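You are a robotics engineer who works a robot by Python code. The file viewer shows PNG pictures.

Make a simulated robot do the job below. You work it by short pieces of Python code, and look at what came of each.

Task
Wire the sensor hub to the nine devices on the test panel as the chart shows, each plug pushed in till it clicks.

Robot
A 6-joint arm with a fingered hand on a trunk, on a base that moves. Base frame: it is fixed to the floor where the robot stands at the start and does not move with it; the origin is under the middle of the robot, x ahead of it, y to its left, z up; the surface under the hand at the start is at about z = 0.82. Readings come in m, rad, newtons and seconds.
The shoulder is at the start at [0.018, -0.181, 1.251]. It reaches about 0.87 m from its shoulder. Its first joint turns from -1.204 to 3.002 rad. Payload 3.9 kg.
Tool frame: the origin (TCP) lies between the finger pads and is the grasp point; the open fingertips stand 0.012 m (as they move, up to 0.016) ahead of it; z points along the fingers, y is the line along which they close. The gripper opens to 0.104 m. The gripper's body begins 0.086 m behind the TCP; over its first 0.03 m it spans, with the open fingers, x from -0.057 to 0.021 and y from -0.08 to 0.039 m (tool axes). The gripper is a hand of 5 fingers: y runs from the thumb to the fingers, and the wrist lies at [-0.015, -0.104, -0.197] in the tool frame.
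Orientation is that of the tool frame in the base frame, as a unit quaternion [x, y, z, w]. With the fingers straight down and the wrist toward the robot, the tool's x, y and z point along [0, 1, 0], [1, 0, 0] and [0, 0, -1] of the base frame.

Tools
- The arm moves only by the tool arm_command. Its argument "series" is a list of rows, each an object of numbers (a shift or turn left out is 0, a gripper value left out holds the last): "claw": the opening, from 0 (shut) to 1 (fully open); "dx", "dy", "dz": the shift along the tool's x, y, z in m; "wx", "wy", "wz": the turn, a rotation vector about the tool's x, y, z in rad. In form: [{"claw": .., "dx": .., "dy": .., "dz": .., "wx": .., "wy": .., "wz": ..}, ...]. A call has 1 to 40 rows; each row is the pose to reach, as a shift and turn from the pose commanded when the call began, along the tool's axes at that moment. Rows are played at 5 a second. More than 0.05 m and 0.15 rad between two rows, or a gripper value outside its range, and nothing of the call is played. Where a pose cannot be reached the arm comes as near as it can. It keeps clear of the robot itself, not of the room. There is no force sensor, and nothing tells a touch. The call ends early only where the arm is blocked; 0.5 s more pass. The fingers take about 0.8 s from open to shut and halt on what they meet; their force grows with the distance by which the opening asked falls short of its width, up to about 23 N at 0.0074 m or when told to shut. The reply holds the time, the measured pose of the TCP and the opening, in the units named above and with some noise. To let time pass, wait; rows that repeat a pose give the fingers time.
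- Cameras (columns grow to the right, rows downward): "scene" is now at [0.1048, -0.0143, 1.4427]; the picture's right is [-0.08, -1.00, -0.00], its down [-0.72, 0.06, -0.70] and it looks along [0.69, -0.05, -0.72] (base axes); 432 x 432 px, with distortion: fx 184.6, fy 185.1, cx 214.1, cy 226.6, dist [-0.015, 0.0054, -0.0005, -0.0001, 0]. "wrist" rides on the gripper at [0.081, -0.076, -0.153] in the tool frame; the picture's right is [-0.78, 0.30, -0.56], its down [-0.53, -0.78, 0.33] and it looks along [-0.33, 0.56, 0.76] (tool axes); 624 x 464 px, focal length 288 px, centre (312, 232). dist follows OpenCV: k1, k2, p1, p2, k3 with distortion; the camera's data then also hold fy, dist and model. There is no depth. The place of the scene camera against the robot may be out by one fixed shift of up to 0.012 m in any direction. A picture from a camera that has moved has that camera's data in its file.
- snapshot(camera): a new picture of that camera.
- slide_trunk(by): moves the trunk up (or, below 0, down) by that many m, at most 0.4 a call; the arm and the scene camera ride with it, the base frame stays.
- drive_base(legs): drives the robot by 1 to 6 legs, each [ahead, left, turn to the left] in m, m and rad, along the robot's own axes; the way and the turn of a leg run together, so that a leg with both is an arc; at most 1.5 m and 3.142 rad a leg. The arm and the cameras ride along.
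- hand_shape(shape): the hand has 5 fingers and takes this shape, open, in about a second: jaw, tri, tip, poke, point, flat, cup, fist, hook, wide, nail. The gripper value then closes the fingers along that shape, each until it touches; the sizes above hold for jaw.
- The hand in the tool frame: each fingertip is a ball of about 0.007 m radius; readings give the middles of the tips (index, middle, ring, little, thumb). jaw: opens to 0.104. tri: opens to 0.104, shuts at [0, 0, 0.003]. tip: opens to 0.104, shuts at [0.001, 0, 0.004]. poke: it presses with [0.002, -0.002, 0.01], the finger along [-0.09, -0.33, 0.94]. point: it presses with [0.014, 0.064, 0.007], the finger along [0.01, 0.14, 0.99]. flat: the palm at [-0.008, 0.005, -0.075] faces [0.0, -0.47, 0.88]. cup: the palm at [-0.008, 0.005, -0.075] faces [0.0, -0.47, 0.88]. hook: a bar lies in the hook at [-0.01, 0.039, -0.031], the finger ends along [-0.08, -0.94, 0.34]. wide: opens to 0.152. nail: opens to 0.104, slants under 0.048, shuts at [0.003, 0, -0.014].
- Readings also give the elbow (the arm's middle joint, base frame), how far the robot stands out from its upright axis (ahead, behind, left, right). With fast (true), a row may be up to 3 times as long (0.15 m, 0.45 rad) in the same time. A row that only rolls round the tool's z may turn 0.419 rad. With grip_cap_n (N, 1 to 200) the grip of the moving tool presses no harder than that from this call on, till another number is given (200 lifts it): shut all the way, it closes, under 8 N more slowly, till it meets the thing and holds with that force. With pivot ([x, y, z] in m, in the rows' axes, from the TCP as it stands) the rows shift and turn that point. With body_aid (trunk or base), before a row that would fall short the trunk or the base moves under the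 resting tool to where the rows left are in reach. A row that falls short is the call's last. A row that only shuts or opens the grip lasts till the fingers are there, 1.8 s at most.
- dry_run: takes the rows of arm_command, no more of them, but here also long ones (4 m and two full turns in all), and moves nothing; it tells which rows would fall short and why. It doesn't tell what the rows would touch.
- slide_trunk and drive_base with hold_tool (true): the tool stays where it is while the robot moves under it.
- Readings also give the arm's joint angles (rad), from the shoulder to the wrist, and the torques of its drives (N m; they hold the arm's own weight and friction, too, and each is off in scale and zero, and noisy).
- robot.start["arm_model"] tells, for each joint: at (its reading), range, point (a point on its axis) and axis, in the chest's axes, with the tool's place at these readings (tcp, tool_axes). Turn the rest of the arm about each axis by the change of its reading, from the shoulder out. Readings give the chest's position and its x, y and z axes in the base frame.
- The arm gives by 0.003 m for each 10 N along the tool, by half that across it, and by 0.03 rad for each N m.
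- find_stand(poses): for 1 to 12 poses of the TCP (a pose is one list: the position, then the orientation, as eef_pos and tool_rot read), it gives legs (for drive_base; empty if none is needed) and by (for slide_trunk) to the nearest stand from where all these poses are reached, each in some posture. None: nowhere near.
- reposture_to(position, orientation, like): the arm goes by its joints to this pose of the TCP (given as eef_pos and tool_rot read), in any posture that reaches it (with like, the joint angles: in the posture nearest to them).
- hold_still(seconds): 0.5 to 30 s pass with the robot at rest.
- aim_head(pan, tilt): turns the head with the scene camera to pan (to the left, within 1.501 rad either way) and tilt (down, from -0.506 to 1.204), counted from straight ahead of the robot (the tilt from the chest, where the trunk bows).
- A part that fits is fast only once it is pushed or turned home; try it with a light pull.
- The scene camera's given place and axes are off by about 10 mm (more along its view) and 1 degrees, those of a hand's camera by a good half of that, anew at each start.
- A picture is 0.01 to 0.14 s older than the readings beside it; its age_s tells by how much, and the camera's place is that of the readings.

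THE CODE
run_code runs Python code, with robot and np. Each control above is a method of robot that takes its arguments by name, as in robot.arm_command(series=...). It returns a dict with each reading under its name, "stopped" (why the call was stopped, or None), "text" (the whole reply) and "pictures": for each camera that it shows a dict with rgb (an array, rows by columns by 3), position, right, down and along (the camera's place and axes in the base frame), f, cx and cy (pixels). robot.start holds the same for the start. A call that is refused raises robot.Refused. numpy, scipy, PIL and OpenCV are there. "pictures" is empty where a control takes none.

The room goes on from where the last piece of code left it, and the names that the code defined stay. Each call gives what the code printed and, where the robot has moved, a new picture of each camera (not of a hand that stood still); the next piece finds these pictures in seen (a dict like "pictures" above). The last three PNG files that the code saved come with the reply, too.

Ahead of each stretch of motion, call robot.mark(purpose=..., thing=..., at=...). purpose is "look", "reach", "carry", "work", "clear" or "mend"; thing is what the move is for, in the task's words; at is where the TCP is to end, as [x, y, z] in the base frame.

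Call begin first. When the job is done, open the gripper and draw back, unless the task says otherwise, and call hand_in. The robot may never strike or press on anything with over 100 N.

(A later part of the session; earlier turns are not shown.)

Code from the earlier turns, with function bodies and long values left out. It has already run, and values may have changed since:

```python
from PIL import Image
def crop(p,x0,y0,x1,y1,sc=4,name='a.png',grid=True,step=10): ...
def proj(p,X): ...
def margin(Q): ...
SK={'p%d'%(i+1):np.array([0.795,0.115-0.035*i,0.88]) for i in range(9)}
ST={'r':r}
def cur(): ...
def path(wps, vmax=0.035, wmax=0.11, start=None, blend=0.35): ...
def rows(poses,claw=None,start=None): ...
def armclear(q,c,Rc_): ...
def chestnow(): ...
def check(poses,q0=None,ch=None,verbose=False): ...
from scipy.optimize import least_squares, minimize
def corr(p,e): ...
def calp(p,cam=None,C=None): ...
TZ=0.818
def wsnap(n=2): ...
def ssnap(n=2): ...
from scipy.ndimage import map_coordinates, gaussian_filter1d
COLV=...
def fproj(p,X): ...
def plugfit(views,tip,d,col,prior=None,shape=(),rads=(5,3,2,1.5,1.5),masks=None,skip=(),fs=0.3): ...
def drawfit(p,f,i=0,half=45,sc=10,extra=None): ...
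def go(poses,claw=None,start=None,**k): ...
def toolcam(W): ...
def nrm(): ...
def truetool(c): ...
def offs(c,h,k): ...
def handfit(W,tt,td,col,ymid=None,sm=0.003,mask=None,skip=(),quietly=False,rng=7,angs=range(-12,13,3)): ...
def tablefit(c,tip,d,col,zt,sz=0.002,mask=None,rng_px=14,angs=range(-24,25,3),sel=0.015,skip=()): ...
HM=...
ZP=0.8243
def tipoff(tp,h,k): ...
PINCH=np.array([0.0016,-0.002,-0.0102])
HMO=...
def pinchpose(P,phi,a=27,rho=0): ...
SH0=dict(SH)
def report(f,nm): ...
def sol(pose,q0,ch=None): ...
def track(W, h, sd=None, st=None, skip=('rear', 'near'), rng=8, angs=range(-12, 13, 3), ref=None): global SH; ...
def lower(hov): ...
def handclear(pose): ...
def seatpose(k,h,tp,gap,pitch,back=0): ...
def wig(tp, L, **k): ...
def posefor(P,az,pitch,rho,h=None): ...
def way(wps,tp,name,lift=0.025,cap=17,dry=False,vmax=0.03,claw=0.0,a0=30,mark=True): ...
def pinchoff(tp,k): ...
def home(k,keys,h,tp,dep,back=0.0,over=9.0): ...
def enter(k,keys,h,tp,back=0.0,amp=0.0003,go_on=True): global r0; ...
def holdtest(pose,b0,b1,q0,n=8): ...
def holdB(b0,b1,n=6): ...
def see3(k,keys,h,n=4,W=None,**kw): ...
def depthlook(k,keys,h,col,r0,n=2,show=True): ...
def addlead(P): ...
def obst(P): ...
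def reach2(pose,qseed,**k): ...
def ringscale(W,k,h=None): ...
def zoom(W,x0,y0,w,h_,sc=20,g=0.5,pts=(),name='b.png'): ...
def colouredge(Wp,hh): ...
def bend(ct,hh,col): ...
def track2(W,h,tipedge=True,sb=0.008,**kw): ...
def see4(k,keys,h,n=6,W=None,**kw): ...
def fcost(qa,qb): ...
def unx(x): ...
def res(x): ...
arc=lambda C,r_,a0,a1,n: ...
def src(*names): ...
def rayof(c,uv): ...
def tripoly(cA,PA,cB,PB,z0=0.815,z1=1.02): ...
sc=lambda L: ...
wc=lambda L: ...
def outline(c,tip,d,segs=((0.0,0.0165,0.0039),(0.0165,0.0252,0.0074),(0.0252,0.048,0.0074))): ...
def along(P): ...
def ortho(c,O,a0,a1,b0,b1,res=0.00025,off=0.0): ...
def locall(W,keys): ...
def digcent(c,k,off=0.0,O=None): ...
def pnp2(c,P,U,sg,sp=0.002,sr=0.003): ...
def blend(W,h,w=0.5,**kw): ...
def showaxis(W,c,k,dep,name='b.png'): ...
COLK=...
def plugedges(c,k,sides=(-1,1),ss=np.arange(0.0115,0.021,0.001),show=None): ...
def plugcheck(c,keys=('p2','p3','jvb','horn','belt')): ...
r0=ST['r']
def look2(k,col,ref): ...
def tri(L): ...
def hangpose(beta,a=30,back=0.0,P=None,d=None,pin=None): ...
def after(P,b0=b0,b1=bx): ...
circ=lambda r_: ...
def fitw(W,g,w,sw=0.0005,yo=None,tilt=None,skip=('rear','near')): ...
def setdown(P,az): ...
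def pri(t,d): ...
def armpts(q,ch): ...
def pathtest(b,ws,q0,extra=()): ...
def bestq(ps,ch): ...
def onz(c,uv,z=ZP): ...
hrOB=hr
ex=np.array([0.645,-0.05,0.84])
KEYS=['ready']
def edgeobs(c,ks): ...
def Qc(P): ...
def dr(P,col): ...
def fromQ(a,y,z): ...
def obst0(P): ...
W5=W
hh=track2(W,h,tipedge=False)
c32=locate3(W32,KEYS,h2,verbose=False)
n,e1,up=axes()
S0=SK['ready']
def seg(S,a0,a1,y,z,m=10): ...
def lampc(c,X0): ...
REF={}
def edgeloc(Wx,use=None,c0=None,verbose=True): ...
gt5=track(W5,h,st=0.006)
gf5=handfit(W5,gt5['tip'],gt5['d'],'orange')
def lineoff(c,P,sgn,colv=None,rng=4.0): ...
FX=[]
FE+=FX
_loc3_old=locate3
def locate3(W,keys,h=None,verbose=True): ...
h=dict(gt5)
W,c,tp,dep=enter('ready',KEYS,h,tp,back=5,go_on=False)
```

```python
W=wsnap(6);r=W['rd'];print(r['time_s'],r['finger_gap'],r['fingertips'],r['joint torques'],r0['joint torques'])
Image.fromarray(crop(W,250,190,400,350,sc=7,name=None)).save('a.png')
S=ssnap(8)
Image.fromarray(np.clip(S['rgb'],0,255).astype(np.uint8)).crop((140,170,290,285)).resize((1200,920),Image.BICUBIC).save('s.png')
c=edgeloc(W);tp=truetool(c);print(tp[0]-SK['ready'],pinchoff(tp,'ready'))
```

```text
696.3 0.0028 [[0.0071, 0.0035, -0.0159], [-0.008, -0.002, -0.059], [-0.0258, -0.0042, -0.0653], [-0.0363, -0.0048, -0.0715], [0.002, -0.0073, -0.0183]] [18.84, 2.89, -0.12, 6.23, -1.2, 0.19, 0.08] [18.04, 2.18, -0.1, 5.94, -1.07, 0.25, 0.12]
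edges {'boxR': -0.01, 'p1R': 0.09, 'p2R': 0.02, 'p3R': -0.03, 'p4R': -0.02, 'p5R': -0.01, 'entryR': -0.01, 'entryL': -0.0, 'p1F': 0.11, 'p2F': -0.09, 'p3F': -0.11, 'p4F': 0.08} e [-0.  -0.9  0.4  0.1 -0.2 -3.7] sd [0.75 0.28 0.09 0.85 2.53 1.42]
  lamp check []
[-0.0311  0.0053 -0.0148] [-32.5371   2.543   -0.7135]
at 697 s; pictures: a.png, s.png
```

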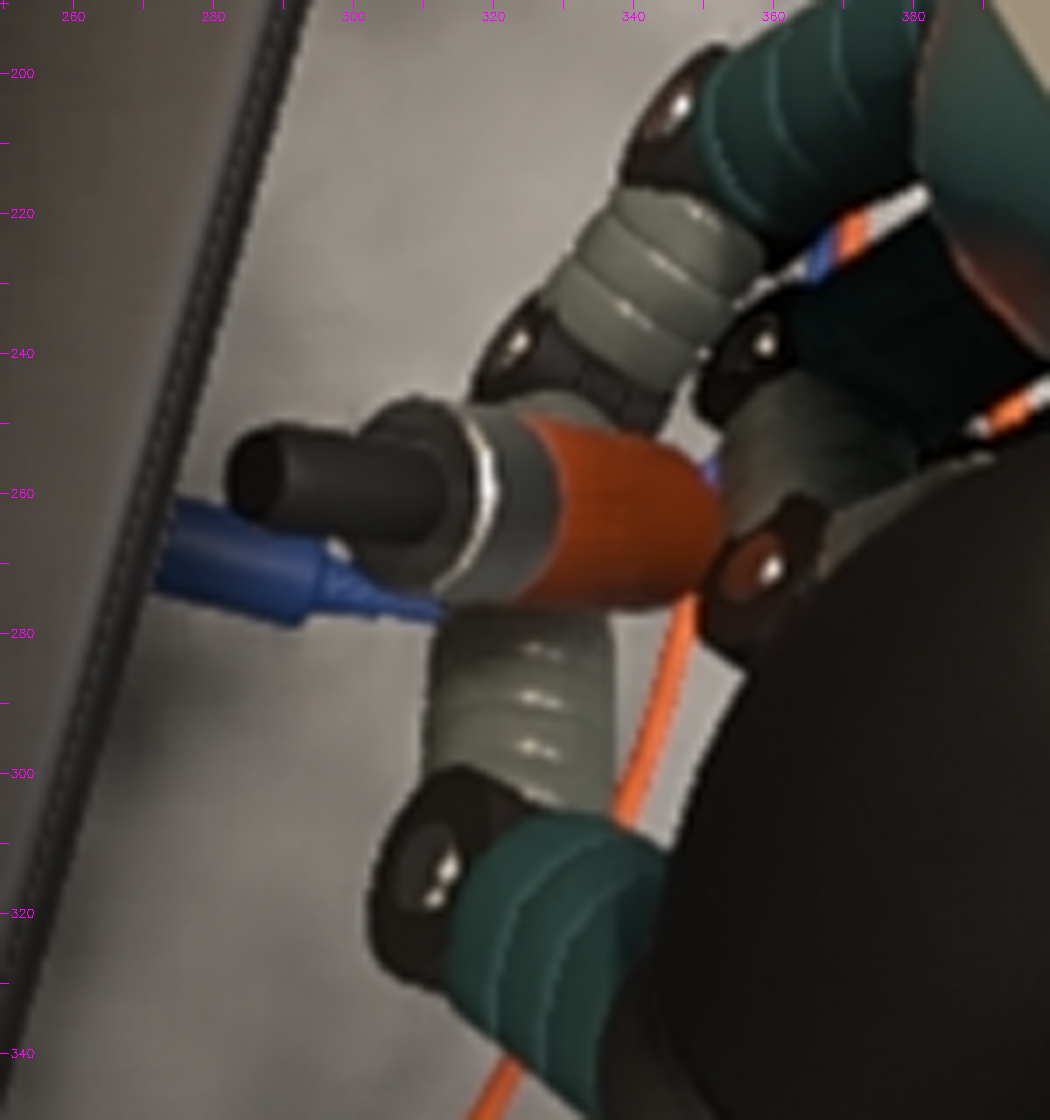

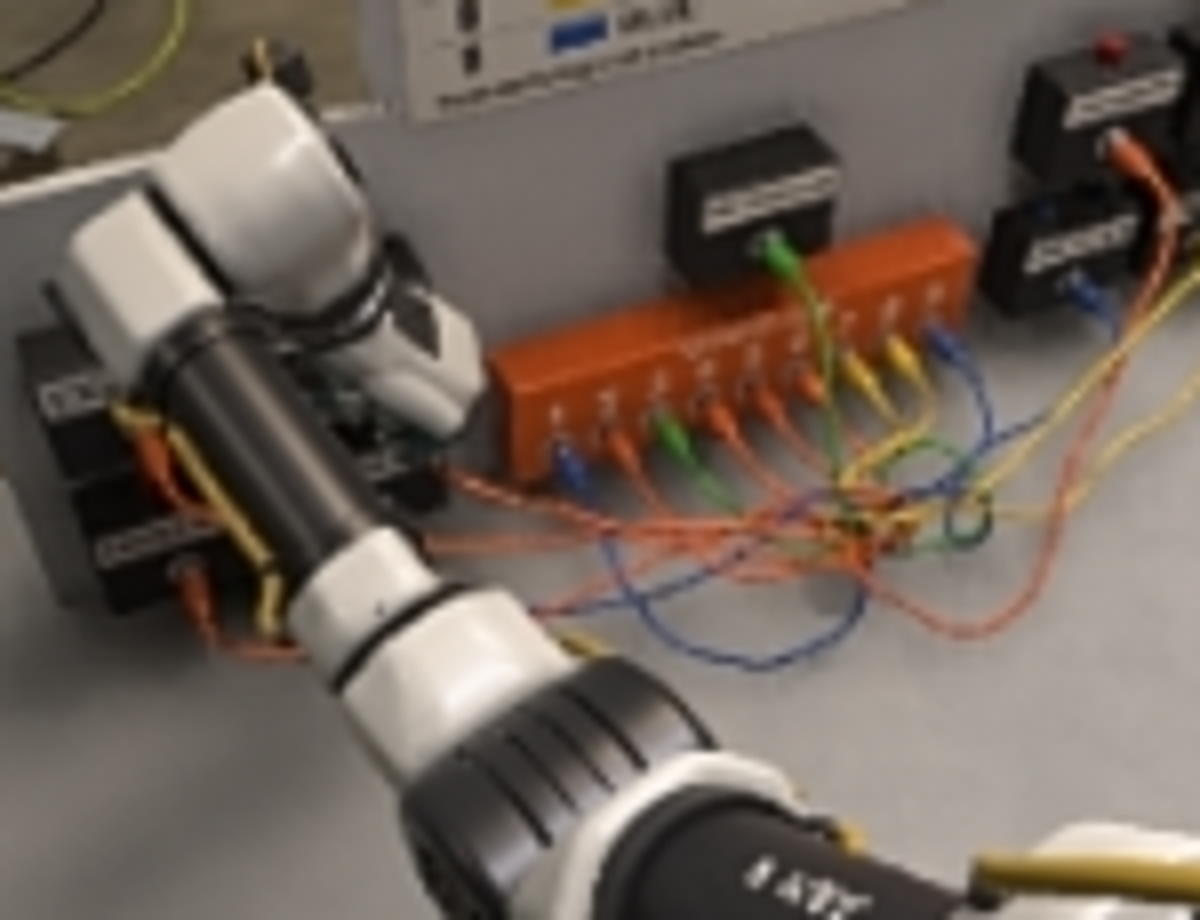

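```python
ct=toolcam(W);SH=dict(SH0);best=None
for rg in(0.135,0.145,0.155):
    for rg2 in(0.012,0.018,0.022):
        t=ct['position']+rg*rayof(ct,(285.5,257))/np.linalg.norm(rayof(ct,(285.5,257)));v=rayof(ct,(320,262));P=ct['position']+(rg+rg2)*v/np.linalg.norm(v);d=(t-P)/np.linalg.norm(t-P)
        try: f=plugfit([ct],t,d,'orange',rads=(4,3,2,1.5,1.5),masks=[np.ones_like(HM)],skip=('rear',))
        except Exception as e: print(e);continue
        print(rg,rg2,(f['tip']*1e3).round(1),f['d'].round(3),f['n'],round(f['rms'],2))
        if best is None or f['rms']/f['n']<best['rms']/best['n']: best=f
fu=best;Image.fromarray(drawfit(ct,fu,0,55,9)).save('a.png')
for s in(0.025,0.036,0.0476,0.055,0.065): print(s,((fu['tip']-s*fu['d'])*1e3).round(1))
print('world dir',tp[1]@fu['d'],'tip vs socket',tipoff(tp,fu,'ready')*1e3)
print(robot.snapshot(camera='wrist')['text'][:900])
```

```text
0.135 0.012 [ 37.8 -20.8 -40.7] [ 0.643 -0.519 -0.564] 34 0.47
0.135 0.018 [ 37.5 -19.7 -38.4] [ 0.824 -0.491 -0.283] 44 0.18
0.135 0.022 [ 37.5 -19.7 -38.4] [ 0.824 -0.491 -0.282] 44 0.18
0.145 0.012 [ 37.8 -20.9 -40.6] [ 0.665 -0.535 -0.521] 30 0.25
0.145 0.018 [ 37.5 -19.7 -38.4] [ 0.824 -0.491 -0.282] 44 0.18
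0.145 0.022 [ 37.5 -19.7 -38.4] [ 0.824 -0.491 -0.282] 44 0.18
0.155 0.012 [ 37.5 -19.7 -38.4] [ 0.824 -0.491 -0.283] 44 0.18
0.155 0.018 [ 37.5 -19.7 -38.4] [ 0.824 -0.491 -0.283] 44 0.18
0.155 0.022 [ 37.7 -20.4 -39.7] [ 0.741 -0.523 -0.422] 29 0.17
0.025 [ 16.9  -7.5 -31.4]
0.036 [  7.9  -2.1 -28.3]
0.0476 [ -1.7   3.6 -25. ]
0.055 [ -7.8   7.3 -22.9]
0.065 [-16.   12.2 -20.1]
world dir [0.7494 0.1719 0.6394] tip vs socket [ 5.4321  3.0131 36.314 ]
taken
at 697 s; pictures: a.png
```

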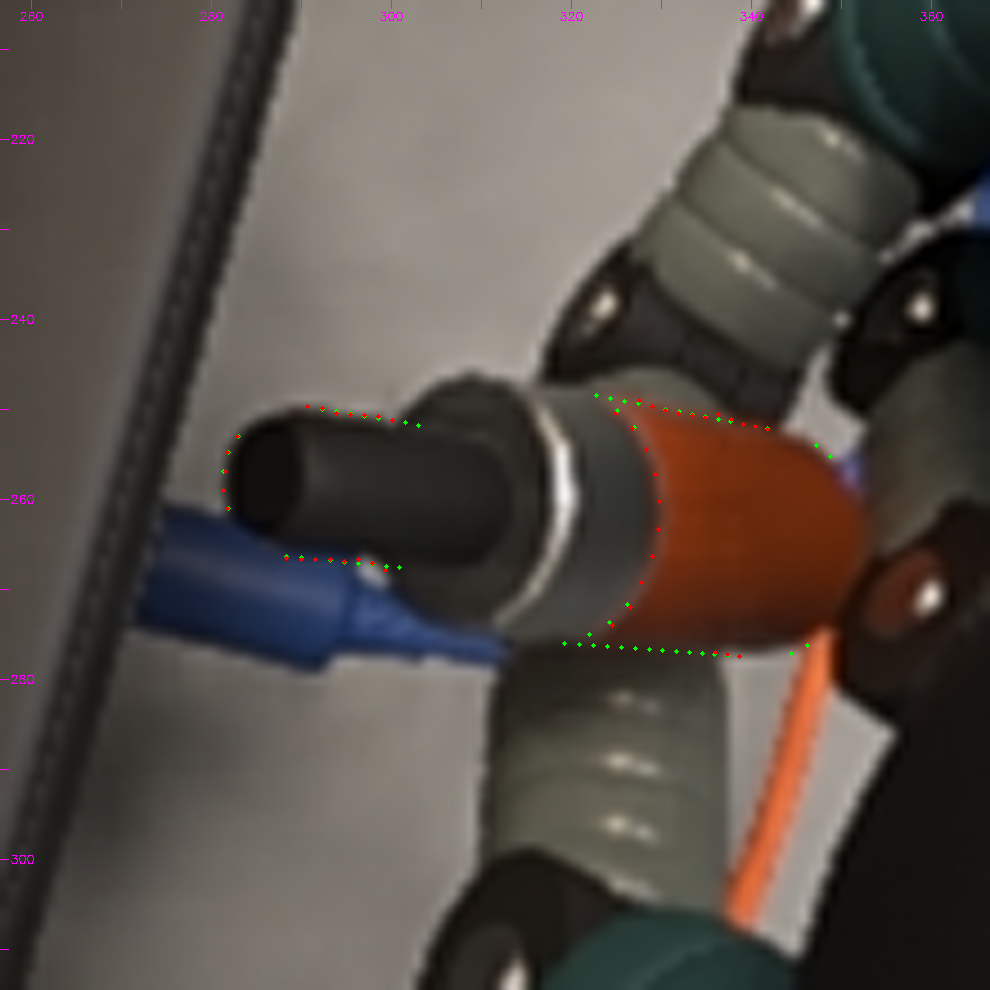

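```python
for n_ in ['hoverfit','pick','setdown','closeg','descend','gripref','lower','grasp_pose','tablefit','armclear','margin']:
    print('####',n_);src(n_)
print(PINCH,ZP,TZ)
q=np.array(ST['r']['joint angles'])
for x in(0.50,0.54,0.58):
  for y in(0.20,0.25,0.30):
    o=[]
    for az in(30,50,70,90,110,125):
        qs=q.copy()
        for f in np.linspace(0.2,1,5):
            pose=pinchpose(np.array([0.72,0.26,0.99])*(1-f)+f*np.array([x,y,ZP+0.003]),az*f,20+f*7,22*(1-f));qs,ok=sol(pose,qs)
        o.append('%d:%s m%.2f q2 %.2f c%.2f'%(az,'ok' if ok else 'NO',margin(qs),qs[1],armclear(qs,*chestnow())[0]))
    print(x,y,' | '.join(o))
```

```text
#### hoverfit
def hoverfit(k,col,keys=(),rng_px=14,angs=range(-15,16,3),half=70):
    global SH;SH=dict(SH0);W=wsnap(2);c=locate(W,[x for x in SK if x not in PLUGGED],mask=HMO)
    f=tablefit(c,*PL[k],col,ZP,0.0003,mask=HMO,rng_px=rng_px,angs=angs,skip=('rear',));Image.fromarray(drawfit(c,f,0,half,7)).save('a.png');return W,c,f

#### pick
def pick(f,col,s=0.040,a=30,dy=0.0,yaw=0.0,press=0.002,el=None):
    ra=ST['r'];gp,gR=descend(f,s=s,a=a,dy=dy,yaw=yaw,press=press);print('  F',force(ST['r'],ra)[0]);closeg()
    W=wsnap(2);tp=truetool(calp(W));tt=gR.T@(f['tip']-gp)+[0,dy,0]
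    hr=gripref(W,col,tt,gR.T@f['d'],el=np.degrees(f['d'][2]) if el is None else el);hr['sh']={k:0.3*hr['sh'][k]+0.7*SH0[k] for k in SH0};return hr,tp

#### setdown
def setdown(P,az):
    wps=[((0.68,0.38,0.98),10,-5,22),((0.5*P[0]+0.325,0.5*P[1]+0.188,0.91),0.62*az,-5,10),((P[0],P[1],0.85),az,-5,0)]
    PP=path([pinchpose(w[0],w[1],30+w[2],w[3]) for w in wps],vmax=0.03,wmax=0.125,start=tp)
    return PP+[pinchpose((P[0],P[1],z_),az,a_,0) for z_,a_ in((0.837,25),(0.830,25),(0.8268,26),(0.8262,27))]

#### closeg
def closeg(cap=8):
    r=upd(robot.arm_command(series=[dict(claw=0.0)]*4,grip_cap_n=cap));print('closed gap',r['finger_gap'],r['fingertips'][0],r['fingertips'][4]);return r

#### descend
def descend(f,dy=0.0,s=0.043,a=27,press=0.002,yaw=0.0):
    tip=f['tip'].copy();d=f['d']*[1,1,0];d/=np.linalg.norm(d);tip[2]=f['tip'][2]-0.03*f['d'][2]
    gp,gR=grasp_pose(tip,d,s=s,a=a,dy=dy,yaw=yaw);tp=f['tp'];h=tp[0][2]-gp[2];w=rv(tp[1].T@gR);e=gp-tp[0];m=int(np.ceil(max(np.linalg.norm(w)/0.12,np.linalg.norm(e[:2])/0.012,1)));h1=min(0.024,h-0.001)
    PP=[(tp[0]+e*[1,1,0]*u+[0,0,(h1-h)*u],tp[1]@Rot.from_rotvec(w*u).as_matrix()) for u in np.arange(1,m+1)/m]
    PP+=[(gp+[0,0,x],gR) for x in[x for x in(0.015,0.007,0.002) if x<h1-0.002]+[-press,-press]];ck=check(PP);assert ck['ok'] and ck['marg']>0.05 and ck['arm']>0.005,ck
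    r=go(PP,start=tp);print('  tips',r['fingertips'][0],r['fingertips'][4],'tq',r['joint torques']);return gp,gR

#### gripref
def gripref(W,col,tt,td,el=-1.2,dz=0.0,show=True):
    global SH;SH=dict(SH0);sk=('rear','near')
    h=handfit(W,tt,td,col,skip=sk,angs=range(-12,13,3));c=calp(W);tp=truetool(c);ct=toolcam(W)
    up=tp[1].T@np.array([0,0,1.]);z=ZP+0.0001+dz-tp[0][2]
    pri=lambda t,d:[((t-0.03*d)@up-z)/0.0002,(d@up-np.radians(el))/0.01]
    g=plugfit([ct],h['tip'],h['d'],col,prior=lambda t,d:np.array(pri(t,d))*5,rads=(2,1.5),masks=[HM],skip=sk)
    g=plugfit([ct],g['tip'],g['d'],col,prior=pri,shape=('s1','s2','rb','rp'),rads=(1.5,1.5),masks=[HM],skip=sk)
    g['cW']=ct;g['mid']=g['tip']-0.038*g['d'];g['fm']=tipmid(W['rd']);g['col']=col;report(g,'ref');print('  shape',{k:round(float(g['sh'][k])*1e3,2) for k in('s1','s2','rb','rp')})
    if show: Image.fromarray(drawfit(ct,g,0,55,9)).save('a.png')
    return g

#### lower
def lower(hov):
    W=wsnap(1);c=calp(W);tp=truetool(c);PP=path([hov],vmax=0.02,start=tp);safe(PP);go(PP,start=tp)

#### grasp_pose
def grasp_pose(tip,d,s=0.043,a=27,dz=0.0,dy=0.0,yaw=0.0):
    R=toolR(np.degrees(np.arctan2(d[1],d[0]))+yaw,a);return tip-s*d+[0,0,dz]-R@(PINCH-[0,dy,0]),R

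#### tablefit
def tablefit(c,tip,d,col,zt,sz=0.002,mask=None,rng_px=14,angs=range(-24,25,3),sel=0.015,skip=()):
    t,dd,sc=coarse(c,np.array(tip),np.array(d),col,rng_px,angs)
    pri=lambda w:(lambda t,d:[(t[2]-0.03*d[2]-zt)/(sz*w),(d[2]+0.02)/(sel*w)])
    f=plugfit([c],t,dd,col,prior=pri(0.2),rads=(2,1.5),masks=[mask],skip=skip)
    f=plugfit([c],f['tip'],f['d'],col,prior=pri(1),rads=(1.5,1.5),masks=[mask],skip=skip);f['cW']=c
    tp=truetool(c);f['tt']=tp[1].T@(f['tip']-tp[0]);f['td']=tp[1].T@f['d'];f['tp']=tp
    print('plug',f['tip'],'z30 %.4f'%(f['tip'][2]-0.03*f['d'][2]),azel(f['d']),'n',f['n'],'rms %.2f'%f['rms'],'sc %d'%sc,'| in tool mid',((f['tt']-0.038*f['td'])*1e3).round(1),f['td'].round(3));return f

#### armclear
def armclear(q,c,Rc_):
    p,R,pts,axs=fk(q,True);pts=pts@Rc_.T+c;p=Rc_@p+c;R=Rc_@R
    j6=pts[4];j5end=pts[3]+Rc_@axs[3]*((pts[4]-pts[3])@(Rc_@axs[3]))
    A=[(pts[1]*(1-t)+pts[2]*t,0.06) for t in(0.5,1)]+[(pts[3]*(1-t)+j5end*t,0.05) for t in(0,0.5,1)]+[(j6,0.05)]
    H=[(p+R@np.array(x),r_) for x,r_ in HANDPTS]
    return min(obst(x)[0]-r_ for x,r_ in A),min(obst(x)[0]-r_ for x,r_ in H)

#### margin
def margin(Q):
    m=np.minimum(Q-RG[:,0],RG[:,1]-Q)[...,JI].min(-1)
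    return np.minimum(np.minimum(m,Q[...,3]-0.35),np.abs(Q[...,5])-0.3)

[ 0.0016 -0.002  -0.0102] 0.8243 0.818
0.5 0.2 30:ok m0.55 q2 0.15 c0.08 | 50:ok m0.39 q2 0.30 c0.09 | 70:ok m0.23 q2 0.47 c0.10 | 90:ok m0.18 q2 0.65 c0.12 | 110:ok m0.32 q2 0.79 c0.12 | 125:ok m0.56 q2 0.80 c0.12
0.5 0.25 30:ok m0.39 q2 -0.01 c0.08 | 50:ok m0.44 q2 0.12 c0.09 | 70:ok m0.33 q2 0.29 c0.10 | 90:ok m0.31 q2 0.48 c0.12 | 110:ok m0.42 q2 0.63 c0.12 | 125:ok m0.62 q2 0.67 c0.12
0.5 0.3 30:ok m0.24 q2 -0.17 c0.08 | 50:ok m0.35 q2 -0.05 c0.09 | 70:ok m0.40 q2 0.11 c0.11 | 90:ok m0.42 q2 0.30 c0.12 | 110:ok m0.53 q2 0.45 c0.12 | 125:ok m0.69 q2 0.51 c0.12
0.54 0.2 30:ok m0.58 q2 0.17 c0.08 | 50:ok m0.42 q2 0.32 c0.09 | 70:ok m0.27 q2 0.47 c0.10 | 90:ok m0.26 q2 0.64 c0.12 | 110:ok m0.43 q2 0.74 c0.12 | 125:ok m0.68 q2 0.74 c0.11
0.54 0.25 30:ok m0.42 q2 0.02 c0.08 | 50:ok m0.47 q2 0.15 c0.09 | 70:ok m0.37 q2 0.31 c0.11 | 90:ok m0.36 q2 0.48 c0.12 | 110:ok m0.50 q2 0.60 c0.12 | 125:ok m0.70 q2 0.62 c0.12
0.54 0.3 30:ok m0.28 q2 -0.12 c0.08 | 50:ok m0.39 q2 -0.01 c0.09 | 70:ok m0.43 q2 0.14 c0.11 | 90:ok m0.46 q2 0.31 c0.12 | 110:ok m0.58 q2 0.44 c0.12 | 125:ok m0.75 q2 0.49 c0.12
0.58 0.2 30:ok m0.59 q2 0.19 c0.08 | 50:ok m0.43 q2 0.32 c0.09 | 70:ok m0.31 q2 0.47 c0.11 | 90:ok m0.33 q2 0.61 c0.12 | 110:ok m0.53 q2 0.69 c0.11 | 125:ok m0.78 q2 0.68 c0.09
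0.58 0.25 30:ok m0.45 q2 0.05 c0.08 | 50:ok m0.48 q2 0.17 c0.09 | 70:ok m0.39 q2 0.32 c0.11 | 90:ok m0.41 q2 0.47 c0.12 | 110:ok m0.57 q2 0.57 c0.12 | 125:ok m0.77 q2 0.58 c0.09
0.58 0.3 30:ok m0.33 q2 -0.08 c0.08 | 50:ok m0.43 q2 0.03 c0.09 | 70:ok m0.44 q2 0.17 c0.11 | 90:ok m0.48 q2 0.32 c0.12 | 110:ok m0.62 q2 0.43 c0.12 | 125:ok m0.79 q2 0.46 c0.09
at 697 s; pictures: none, as the robot has not moved
```

```python
tp=truetool(c);p0,R0=tp
P0=p0+R0@PINCH;print(P0,np.degrees(np.arctan2(R0[1,0],R0[0,0])),np.degrees(np.arcsin(R0[2,0])))
wp=[(p0-0.05*n+[0,0.004,0.004],R0),pinchpose((0.63,0.275,0.985),8,18,20),pinchpose((0.57,0.275,0.93),32,16,12),pinchpose((0.549,0.262,0.868),58,15,4),pinchpose((0.545,0.255,0.838),72,15,0)]
PP=path(wp,vmax=0.024,wmax=0.1,start=tp)+[pinchpose((0.545,0.255,z_),72,15,0) for z_ in(0.833,0.831)]
ck=check(PP);print(len(PP),ck)
for p,R in PP[::2]:
    b=p+R@(fu['tip']-0.062*fu['d']);print(p.round(3),'L %.3f'%np.linalg.norm(b-ex),'plug el %.0f'%np.degrees(np.arcsin((R@fu['d'])[2])),handclear((p,R)).min())
dr_=robot.dry_run(series=rows(PP,0.0,tp))['text'];print(dr_)
assert ck['ok'] and ck['marg']>0.1 and 'every row' in dr_
robot.mark(purpose='mend',thing='orange plug of the port 6 lead, rest it on the table to grip it anew',at=PP[-1][0].tolist())
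r=go(PP,start=tp)
W=wsnap(3);Image.fromarray(np.clip(W['rgb'],0,255).astype(np.uint8)).resize((1248,928),Image.BICUBIC).save('w.png');print(r['fingertips'])
```

```text
[0.7522 0.2617 0.9822] -14.194526280331543 14.67213692570143
21 {'ok': True, 'marg': np.float64(0.15), 'step': np.float64(0.13), 'arm': np.float64(0.099), 'hand': np.float64(0.025), 'q': array([-0.26,  0.22,  0.  ,  1.8 , -0.06, -0.89,  0.87])}
[0.742 0.264 0.973] L 0.342 plug el 40 0.031
[0.696 0.268 0.976] L 0.339 plug el 40 0.064
[0.651 0.274 0.975] L 0.340 plug el 41 0.069
[0.616 0.277 0.961] L 0.338 plug el 40 0.073
[0.591 0.276 0.937] L 0.331 plug el 38 0.073
[0.571 0.274 0.913] L 0.325 plug el 36 0.076
[0.561 0.269 0.888] L 0.316 plug el 34 0.077
[0.553 0.264 0.863] L 0.308 plug el 32 0.065
[0.549 0.258 0.84 ] L 0.302 plug el 30 0.043
[0.547 0.255 0.828] L 0.299 plug el 29 0.032
[0.547 0.255 0.821] L 0.299 plug el 29 0.025
every row is in reach
fingertips at the last pose, as now bent (base frame): [[0.551, 0.258, 0.837], [0.538, 0.237, 0.876], [0.53, 0.221, 0.878], [0.525, 0.208, 0.881], [0.54, 0.258, 0.838]]
go n=21 err mm [ 0.9 -1.8 -1.1] rot [5. 3. 1.] t 702.3 stop None p [0.5463, 0.2572, 0.8218] gap 0.0 q [-0.258, 0.192, 0.0, 1.81, -0.093, -0.904, 0.855] base [0.0895, 0.43, 0.308]
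[[0.0034, 0.0029, -0.013], [-0.008, -0.002, -0.059], [-0.0258, -0.0042, -0.0653], [-0.0363, -0.0048, -0.0715], [0.0013, -0.0064, -0.0162]]
at 702 s; pictures: scene, wrist, w.png
```

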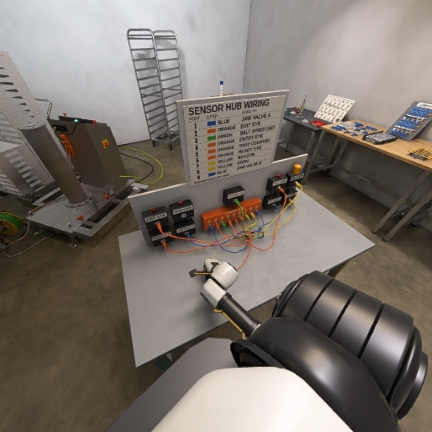

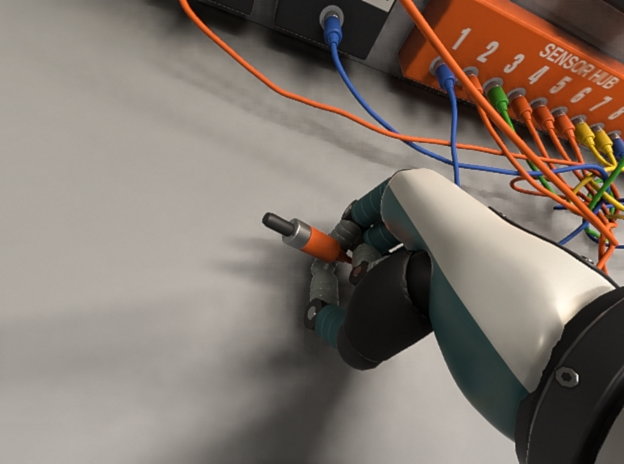

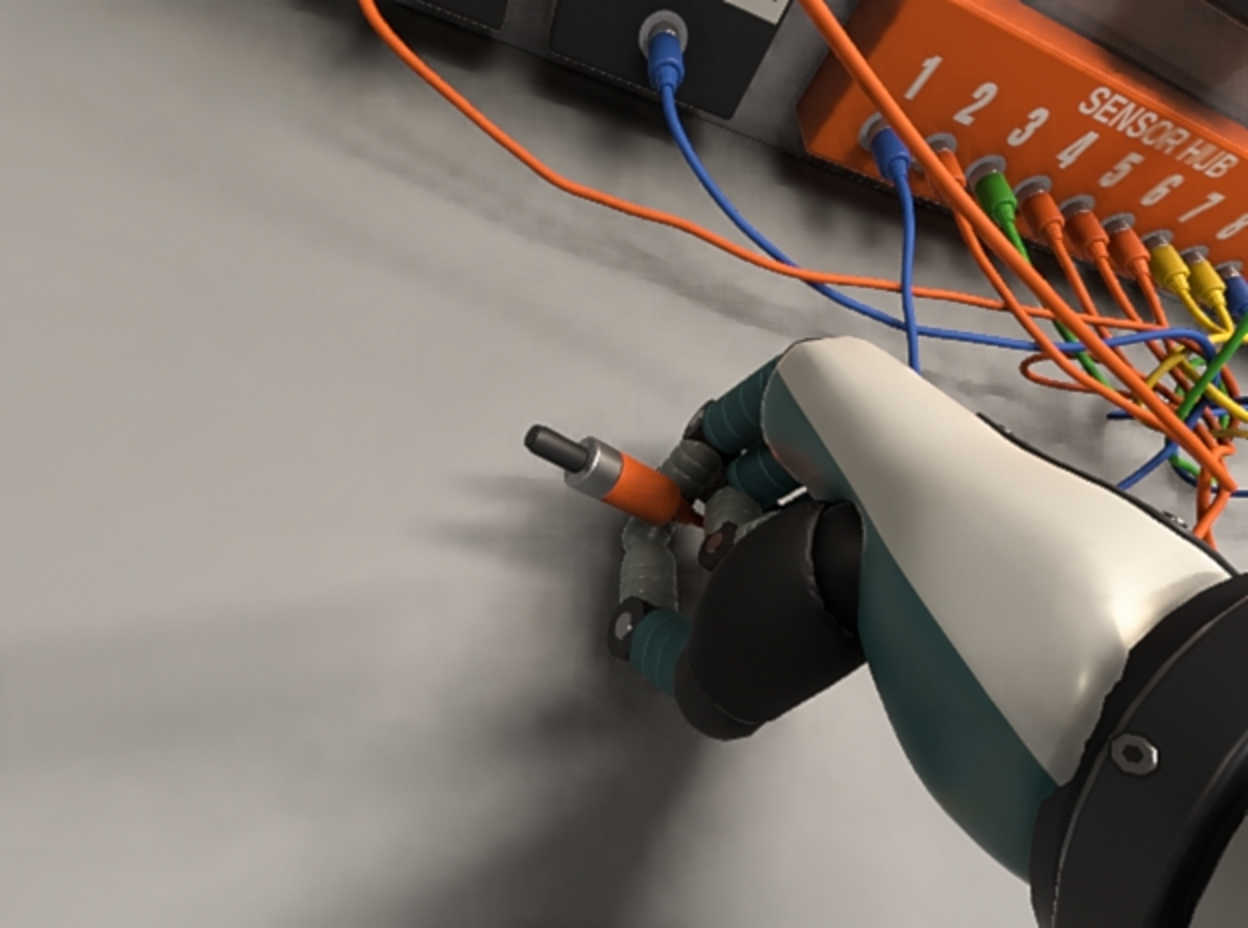

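```python
tp=truetool(calp(W));p0,R0=tp
r=go([(p0-[0,0,z_],R0) for z_ in(0.002,0.004,0.005,0.005,0.005,0.005)],claw=[0.06,0.13,0.2,0.27,0.32,0.32],start=tp)
print(r['fingertips'])
W=wsnap(3);Image.fromarray(np.clip(W['rgb'],0,255).astype(np.uint8)).resize((1248,928),Image.BICUBIC).save('w.png')
```

```text
go n=6 err mm [ 0.6 -0.7 -1.4] rot [ 3. -0. -1.] t 704.4 stop None p [0.5479, 0.2575, 0.817] gap 0.0356 q [-0.255, 0.19, 0.0, 1.789, -0.096, -0.887, 0.855] base [0.0895, 0.43, 0.308]
[[0.0024, 0.0248, -0.0146], [-0.0095, -0.003, -0.0472], [-0.025, -0.0067, -0.0551], [-0.0358, -0.0076, -0.0614], [0.0027, -0.0252, -0.0146]]
at 705 s; pictures: scene, wrist, w.png
```

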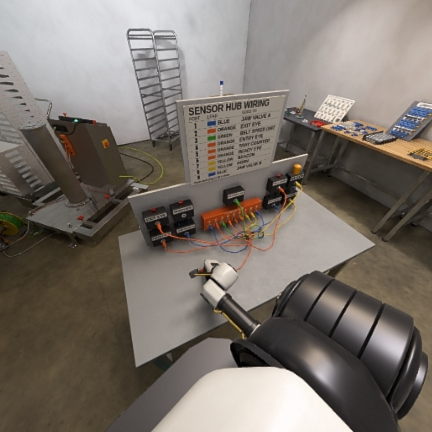

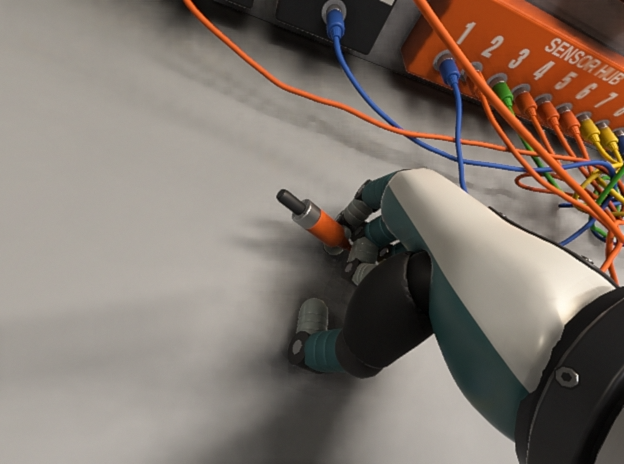

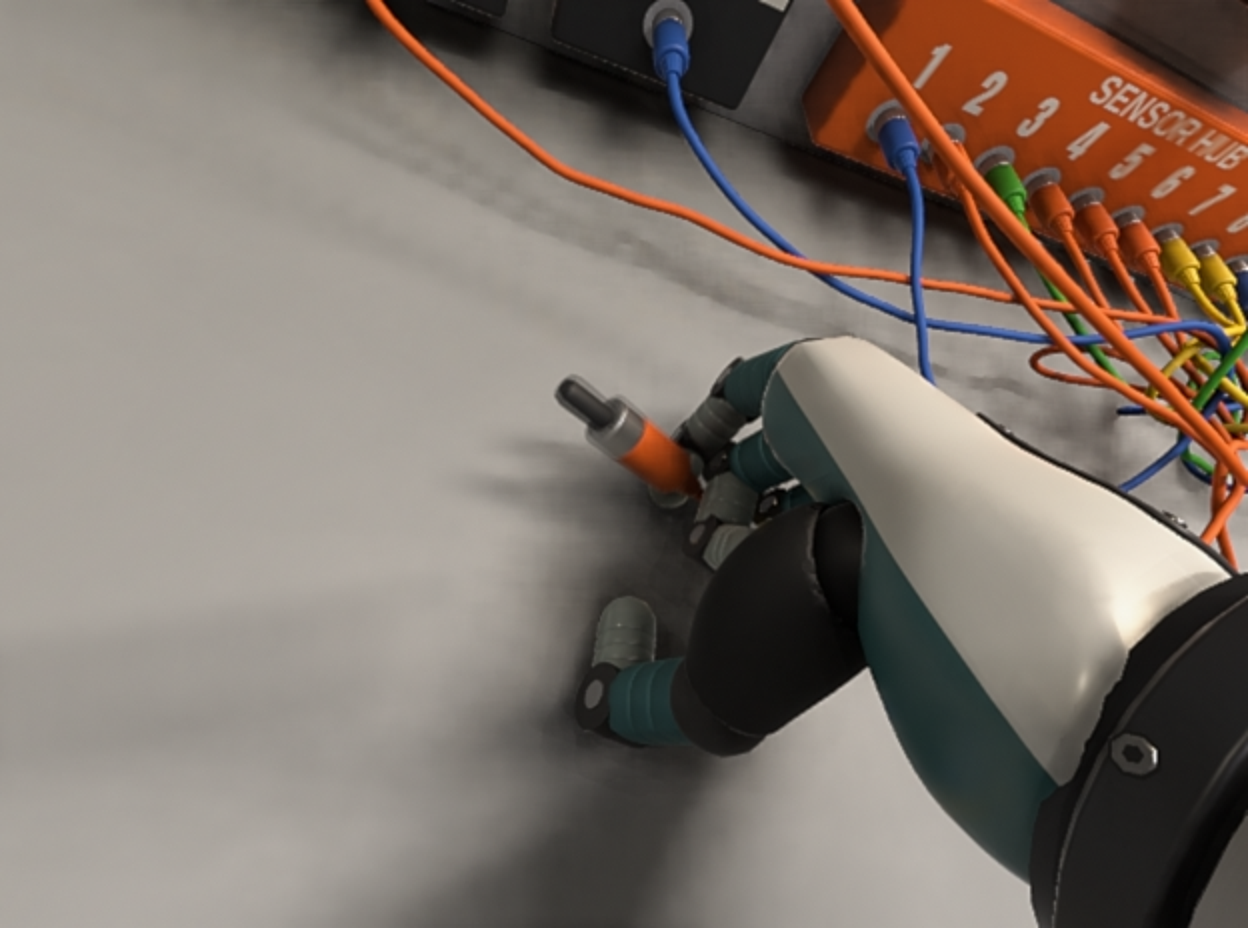

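```python
W=wsnap(2);a=crop(W,250,160,400,350,sc=5,name=None)
tp=truetool(calp(W));p0,R0=tp
r=go([(p0+R0@[0,y_,0]+[0,0,z_],R0) for y_,z_ in((0.002,0.001),(0.004,0.004),(0.006,0.008),(0.007,0.011),(0.007,0.011))],claw=[0.4,0.48,0.56,0.6,0.6],start=tp)
print(r['fingertips'])
robot.snapshot(camera='wrist');W=wsnap(2);Image.fromarray(np.hstack([a,crop(W,250,160,400,350,sc=5,name=None)])).save('w.png')
```

```text
go n=5 err mm [1.7 0.6 0.3] rot [ 0. -2.  1.] t 706.4 stop None p [0.5524, 0.2547, 0.8269] gap 0.0622 q [-0.243, 0.209, 0.0, 1.81, -0.073, -0.92, 0.853] base [0.0895, 0.43, 0.308]
[[0.0011, 0.0388, -0.0036], [-0.0095, -0.003, -0.0472], [-0.025, -0.0067, -0.0551], [-0.0358, -0.0076, -0.0614], [0.0002, -0.038, -0.0043]]
at 707 s; pictures: scene, wrist, w.png
```

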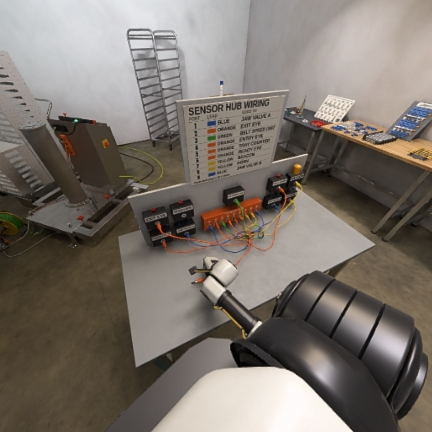

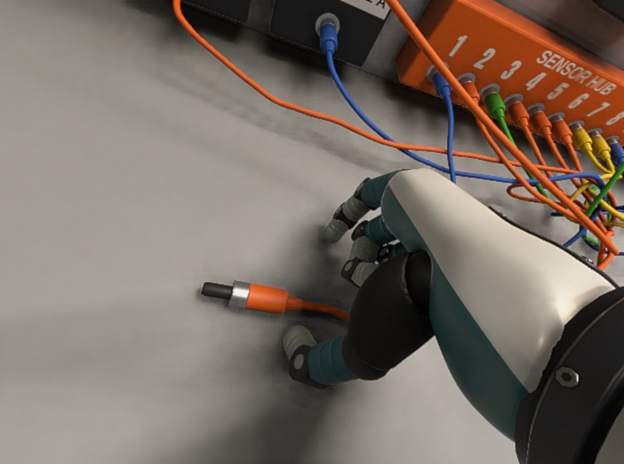

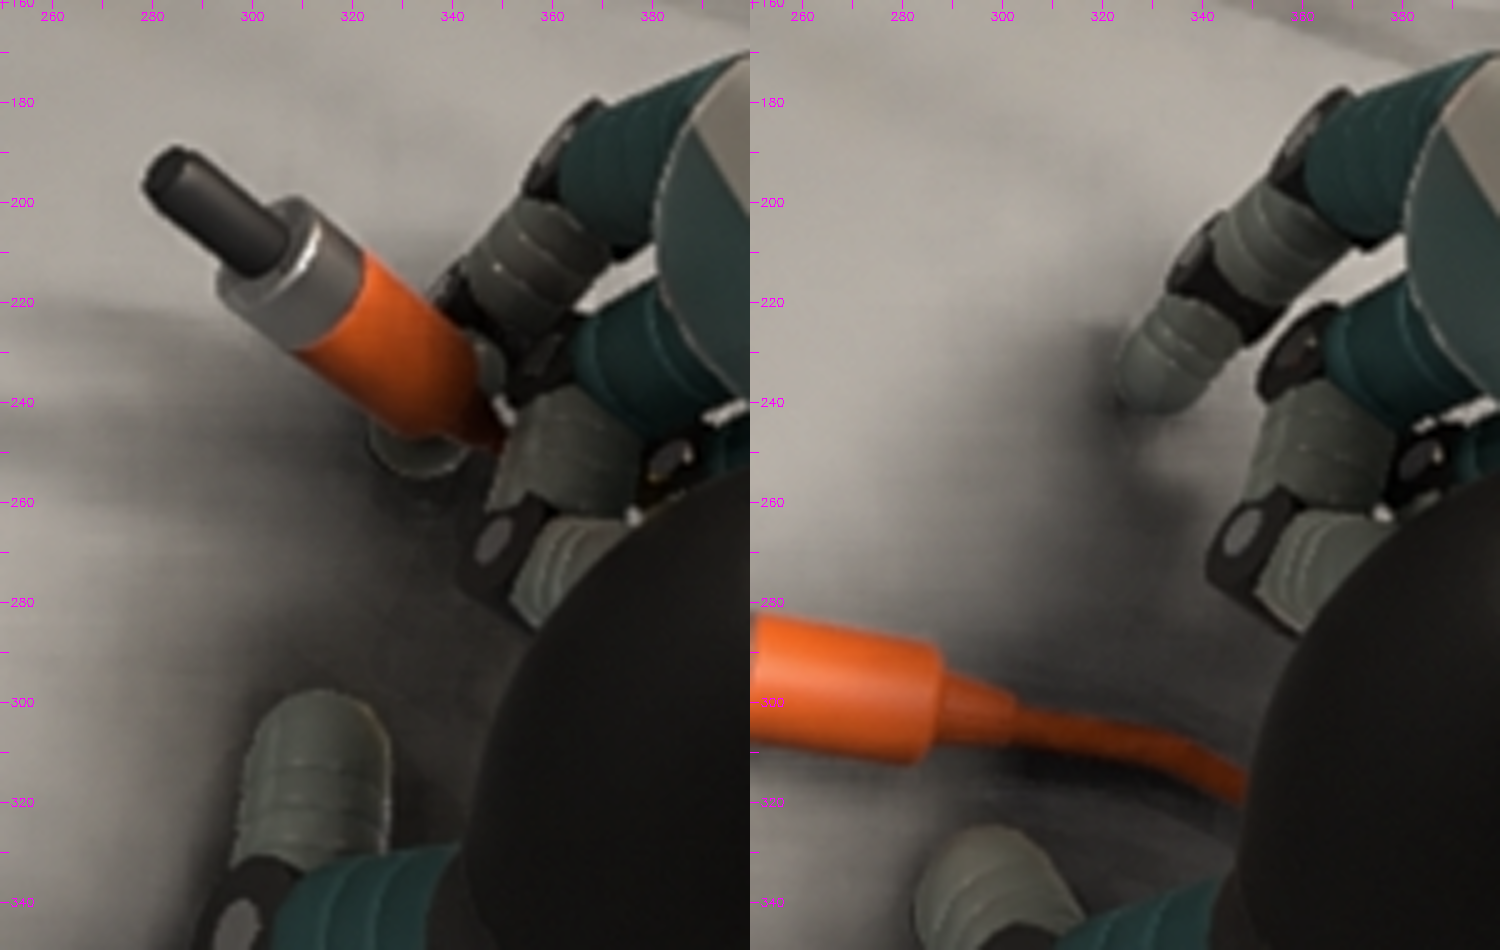

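```python
SH=dict(SH0);W=wsnap(4);c=calp(W)
t=onz(c,np.array([202.,289.]),ZP);b=onz(c,np.array([286.,300.]),ZP);d=(t-b)/np.linalg.norm(t-b)
f=tablefit(c,t,d,'orange',ZP,0.0003,mask=HMO,skip=('rear',));Image.fromarray(drawfit(c,f,0,70,7)).save('a.png')
ffree=tablefit(c,f['tip'],f['d'],'orange',ZP,0.003,mask=HMO,skip=())
tp=truetool(c);print(tp[0],cur()[0])
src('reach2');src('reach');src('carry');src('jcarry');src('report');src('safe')
print(hrOB['tip'],hrOB['d'],hrOB['fm']);report(hrOB,'OB')
```

```text
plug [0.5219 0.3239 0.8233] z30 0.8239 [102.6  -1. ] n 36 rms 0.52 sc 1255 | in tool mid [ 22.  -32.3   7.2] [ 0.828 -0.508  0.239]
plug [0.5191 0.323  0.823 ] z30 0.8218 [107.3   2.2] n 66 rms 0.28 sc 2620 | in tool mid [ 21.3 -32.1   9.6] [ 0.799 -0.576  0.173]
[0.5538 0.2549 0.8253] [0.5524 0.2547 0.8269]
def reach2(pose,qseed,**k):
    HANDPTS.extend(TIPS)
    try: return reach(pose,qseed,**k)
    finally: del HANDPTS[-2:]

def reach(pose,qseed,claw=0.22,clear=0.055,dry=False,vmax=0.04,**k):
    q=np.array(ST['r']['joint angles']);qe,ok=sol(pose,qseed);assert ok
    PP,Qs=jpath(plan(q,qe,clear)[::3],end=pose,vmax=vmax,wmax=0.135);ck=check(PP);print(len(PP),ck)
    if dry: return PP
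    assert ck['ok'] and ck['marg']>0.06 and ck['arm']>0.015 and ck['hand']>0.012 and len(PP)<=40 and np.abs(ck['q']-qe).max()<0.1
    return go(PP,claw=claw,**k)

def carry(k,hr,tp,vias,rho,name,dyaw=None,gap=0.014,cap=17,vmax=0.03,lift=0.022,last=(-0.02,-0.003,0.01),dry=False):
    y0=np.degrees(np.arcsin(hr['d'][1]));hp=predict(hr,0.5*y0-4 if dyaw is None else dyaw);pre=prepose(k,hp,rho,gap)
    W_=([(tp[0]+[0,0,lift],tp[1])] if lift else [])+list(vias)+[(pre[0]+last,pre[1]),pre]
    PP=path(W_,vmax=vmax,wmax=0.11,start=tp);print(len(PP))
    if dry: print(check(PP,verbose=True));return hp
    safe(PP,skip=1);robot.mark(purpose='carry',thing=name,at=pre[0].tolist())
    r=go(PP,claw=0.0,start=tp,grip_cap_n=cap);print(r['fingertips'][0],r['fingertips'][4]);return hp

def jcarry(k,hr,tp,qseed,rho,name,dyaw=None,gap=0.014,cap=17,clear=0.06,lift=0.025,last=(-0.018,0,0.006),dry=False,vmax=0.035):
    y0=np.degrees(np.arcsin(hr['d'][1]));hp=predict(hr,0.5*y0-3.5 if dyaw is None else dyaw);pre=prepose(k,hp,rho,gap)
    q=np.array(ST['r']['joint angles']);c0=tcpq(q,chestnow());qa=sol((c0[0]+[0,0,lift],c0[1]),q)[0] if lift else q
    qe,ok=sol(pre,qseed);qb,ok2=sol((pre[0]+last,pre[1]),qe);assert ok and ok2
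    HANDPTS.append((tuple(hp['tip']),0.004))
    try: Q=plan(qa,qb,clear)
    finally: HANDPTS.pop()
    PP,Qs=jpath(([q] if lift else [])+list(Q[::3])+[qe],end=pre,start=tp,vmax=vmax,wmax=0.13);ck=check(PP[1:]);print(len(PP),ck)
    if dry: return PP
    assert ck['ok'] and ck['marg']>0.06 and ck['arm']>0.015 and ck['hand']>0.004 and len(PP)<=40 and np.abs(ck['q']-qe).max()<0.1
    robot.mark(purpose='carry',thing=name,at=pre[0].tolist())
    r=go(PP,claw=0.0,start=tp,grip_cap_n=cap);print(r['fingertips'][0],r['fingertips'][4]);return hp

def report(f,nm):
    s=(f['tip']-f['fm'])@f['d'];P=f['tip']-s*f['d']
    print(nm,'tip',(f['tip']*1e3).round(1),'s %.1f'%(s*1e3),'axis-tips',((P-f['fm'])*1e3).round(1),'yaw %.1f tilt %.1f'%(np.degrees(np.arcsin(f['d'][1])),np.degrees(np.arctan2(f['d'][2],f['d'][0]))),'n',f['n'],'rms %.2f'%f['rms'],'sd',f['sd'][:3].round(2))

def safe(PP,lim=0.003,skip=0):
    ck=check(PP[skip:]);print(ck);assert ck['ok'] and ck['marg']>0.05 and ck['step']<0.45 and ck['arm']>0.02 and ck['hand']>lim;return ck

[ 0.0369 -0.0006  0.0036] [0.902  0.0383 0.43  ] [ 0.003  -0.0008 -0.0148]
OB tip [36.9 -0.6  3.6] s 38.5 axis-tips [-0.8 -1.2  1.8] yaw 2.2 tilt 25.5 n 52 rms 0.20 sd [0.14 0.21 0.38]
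at 709 s; pictures: a.png
```

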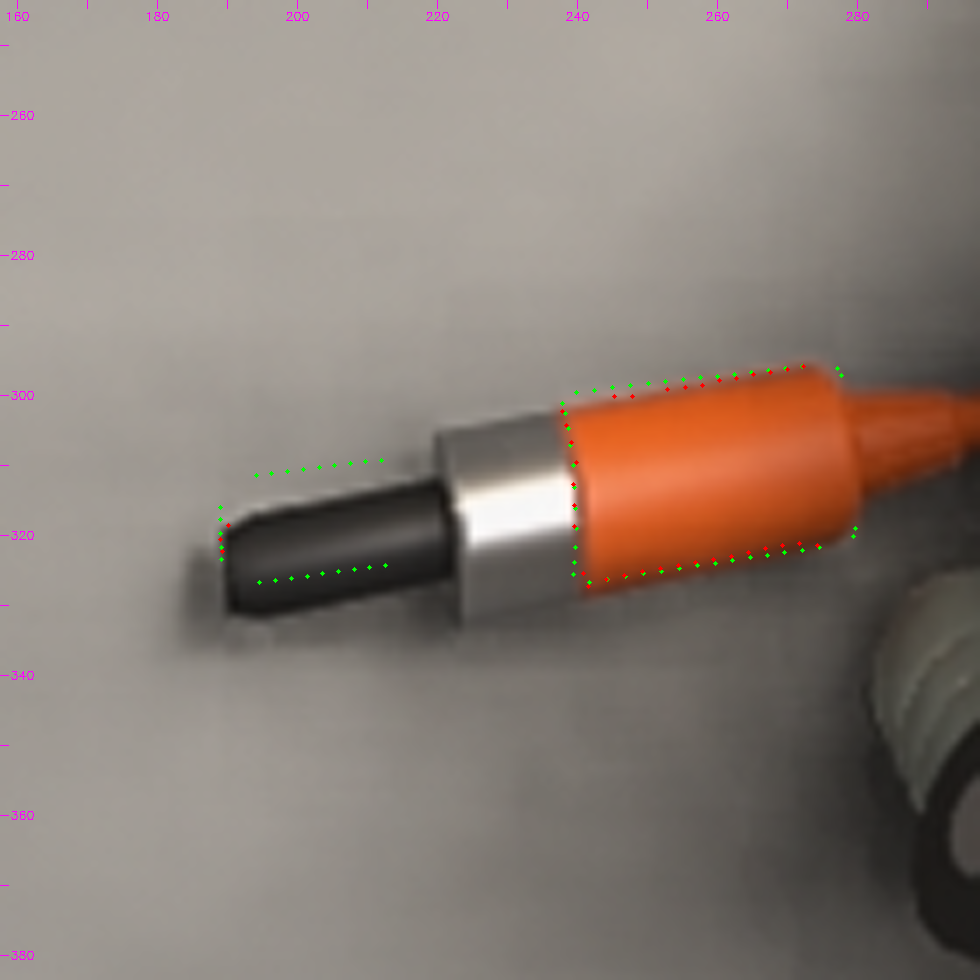

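```python
for i in range(3):
    W=wsnap(2);c=calp(W)
    ffree=tablefit(c,ffree['tip'],ffree['d'],'orange',ZP,0.003,mask=HMO,skip=())
Image.fromarray(drawfit(c,ffree,0,70,7)).save('a.png')
Image.fromarray(np.clip(W['rgb'],0,255).astype(np.uint8)).resize((1248,928),Image.BICUBIC).save('w.png')
print(W['rd']['time_s'],W['position'],c['position'],ST['r']['eef_pos']);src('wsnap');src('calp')
```

```text
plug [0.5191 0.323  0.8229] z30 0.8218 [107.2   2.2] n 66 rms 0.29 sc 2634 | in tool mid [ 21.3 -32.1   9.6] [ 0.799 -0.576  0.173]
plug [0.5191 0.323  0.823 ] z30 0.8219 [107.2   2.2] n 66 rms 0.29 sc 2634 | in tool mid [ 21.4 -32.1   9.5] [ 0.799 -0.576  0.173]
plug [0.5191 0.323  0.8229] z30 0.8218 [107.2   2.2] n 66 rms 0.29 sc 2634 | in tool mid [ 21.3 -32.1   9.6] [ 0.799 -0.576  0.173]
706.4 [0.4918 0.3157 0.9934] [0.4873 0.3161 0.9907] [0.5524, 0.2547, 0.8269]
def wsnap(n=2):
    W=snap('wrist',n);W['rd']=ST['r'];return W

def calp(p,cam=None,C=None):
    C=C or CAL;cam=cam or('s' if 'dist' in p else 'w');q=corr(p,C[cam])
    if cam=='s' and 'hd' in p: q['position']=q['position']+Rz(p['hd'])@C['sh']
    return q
at 709 s; pictures: a.png, w.png
```

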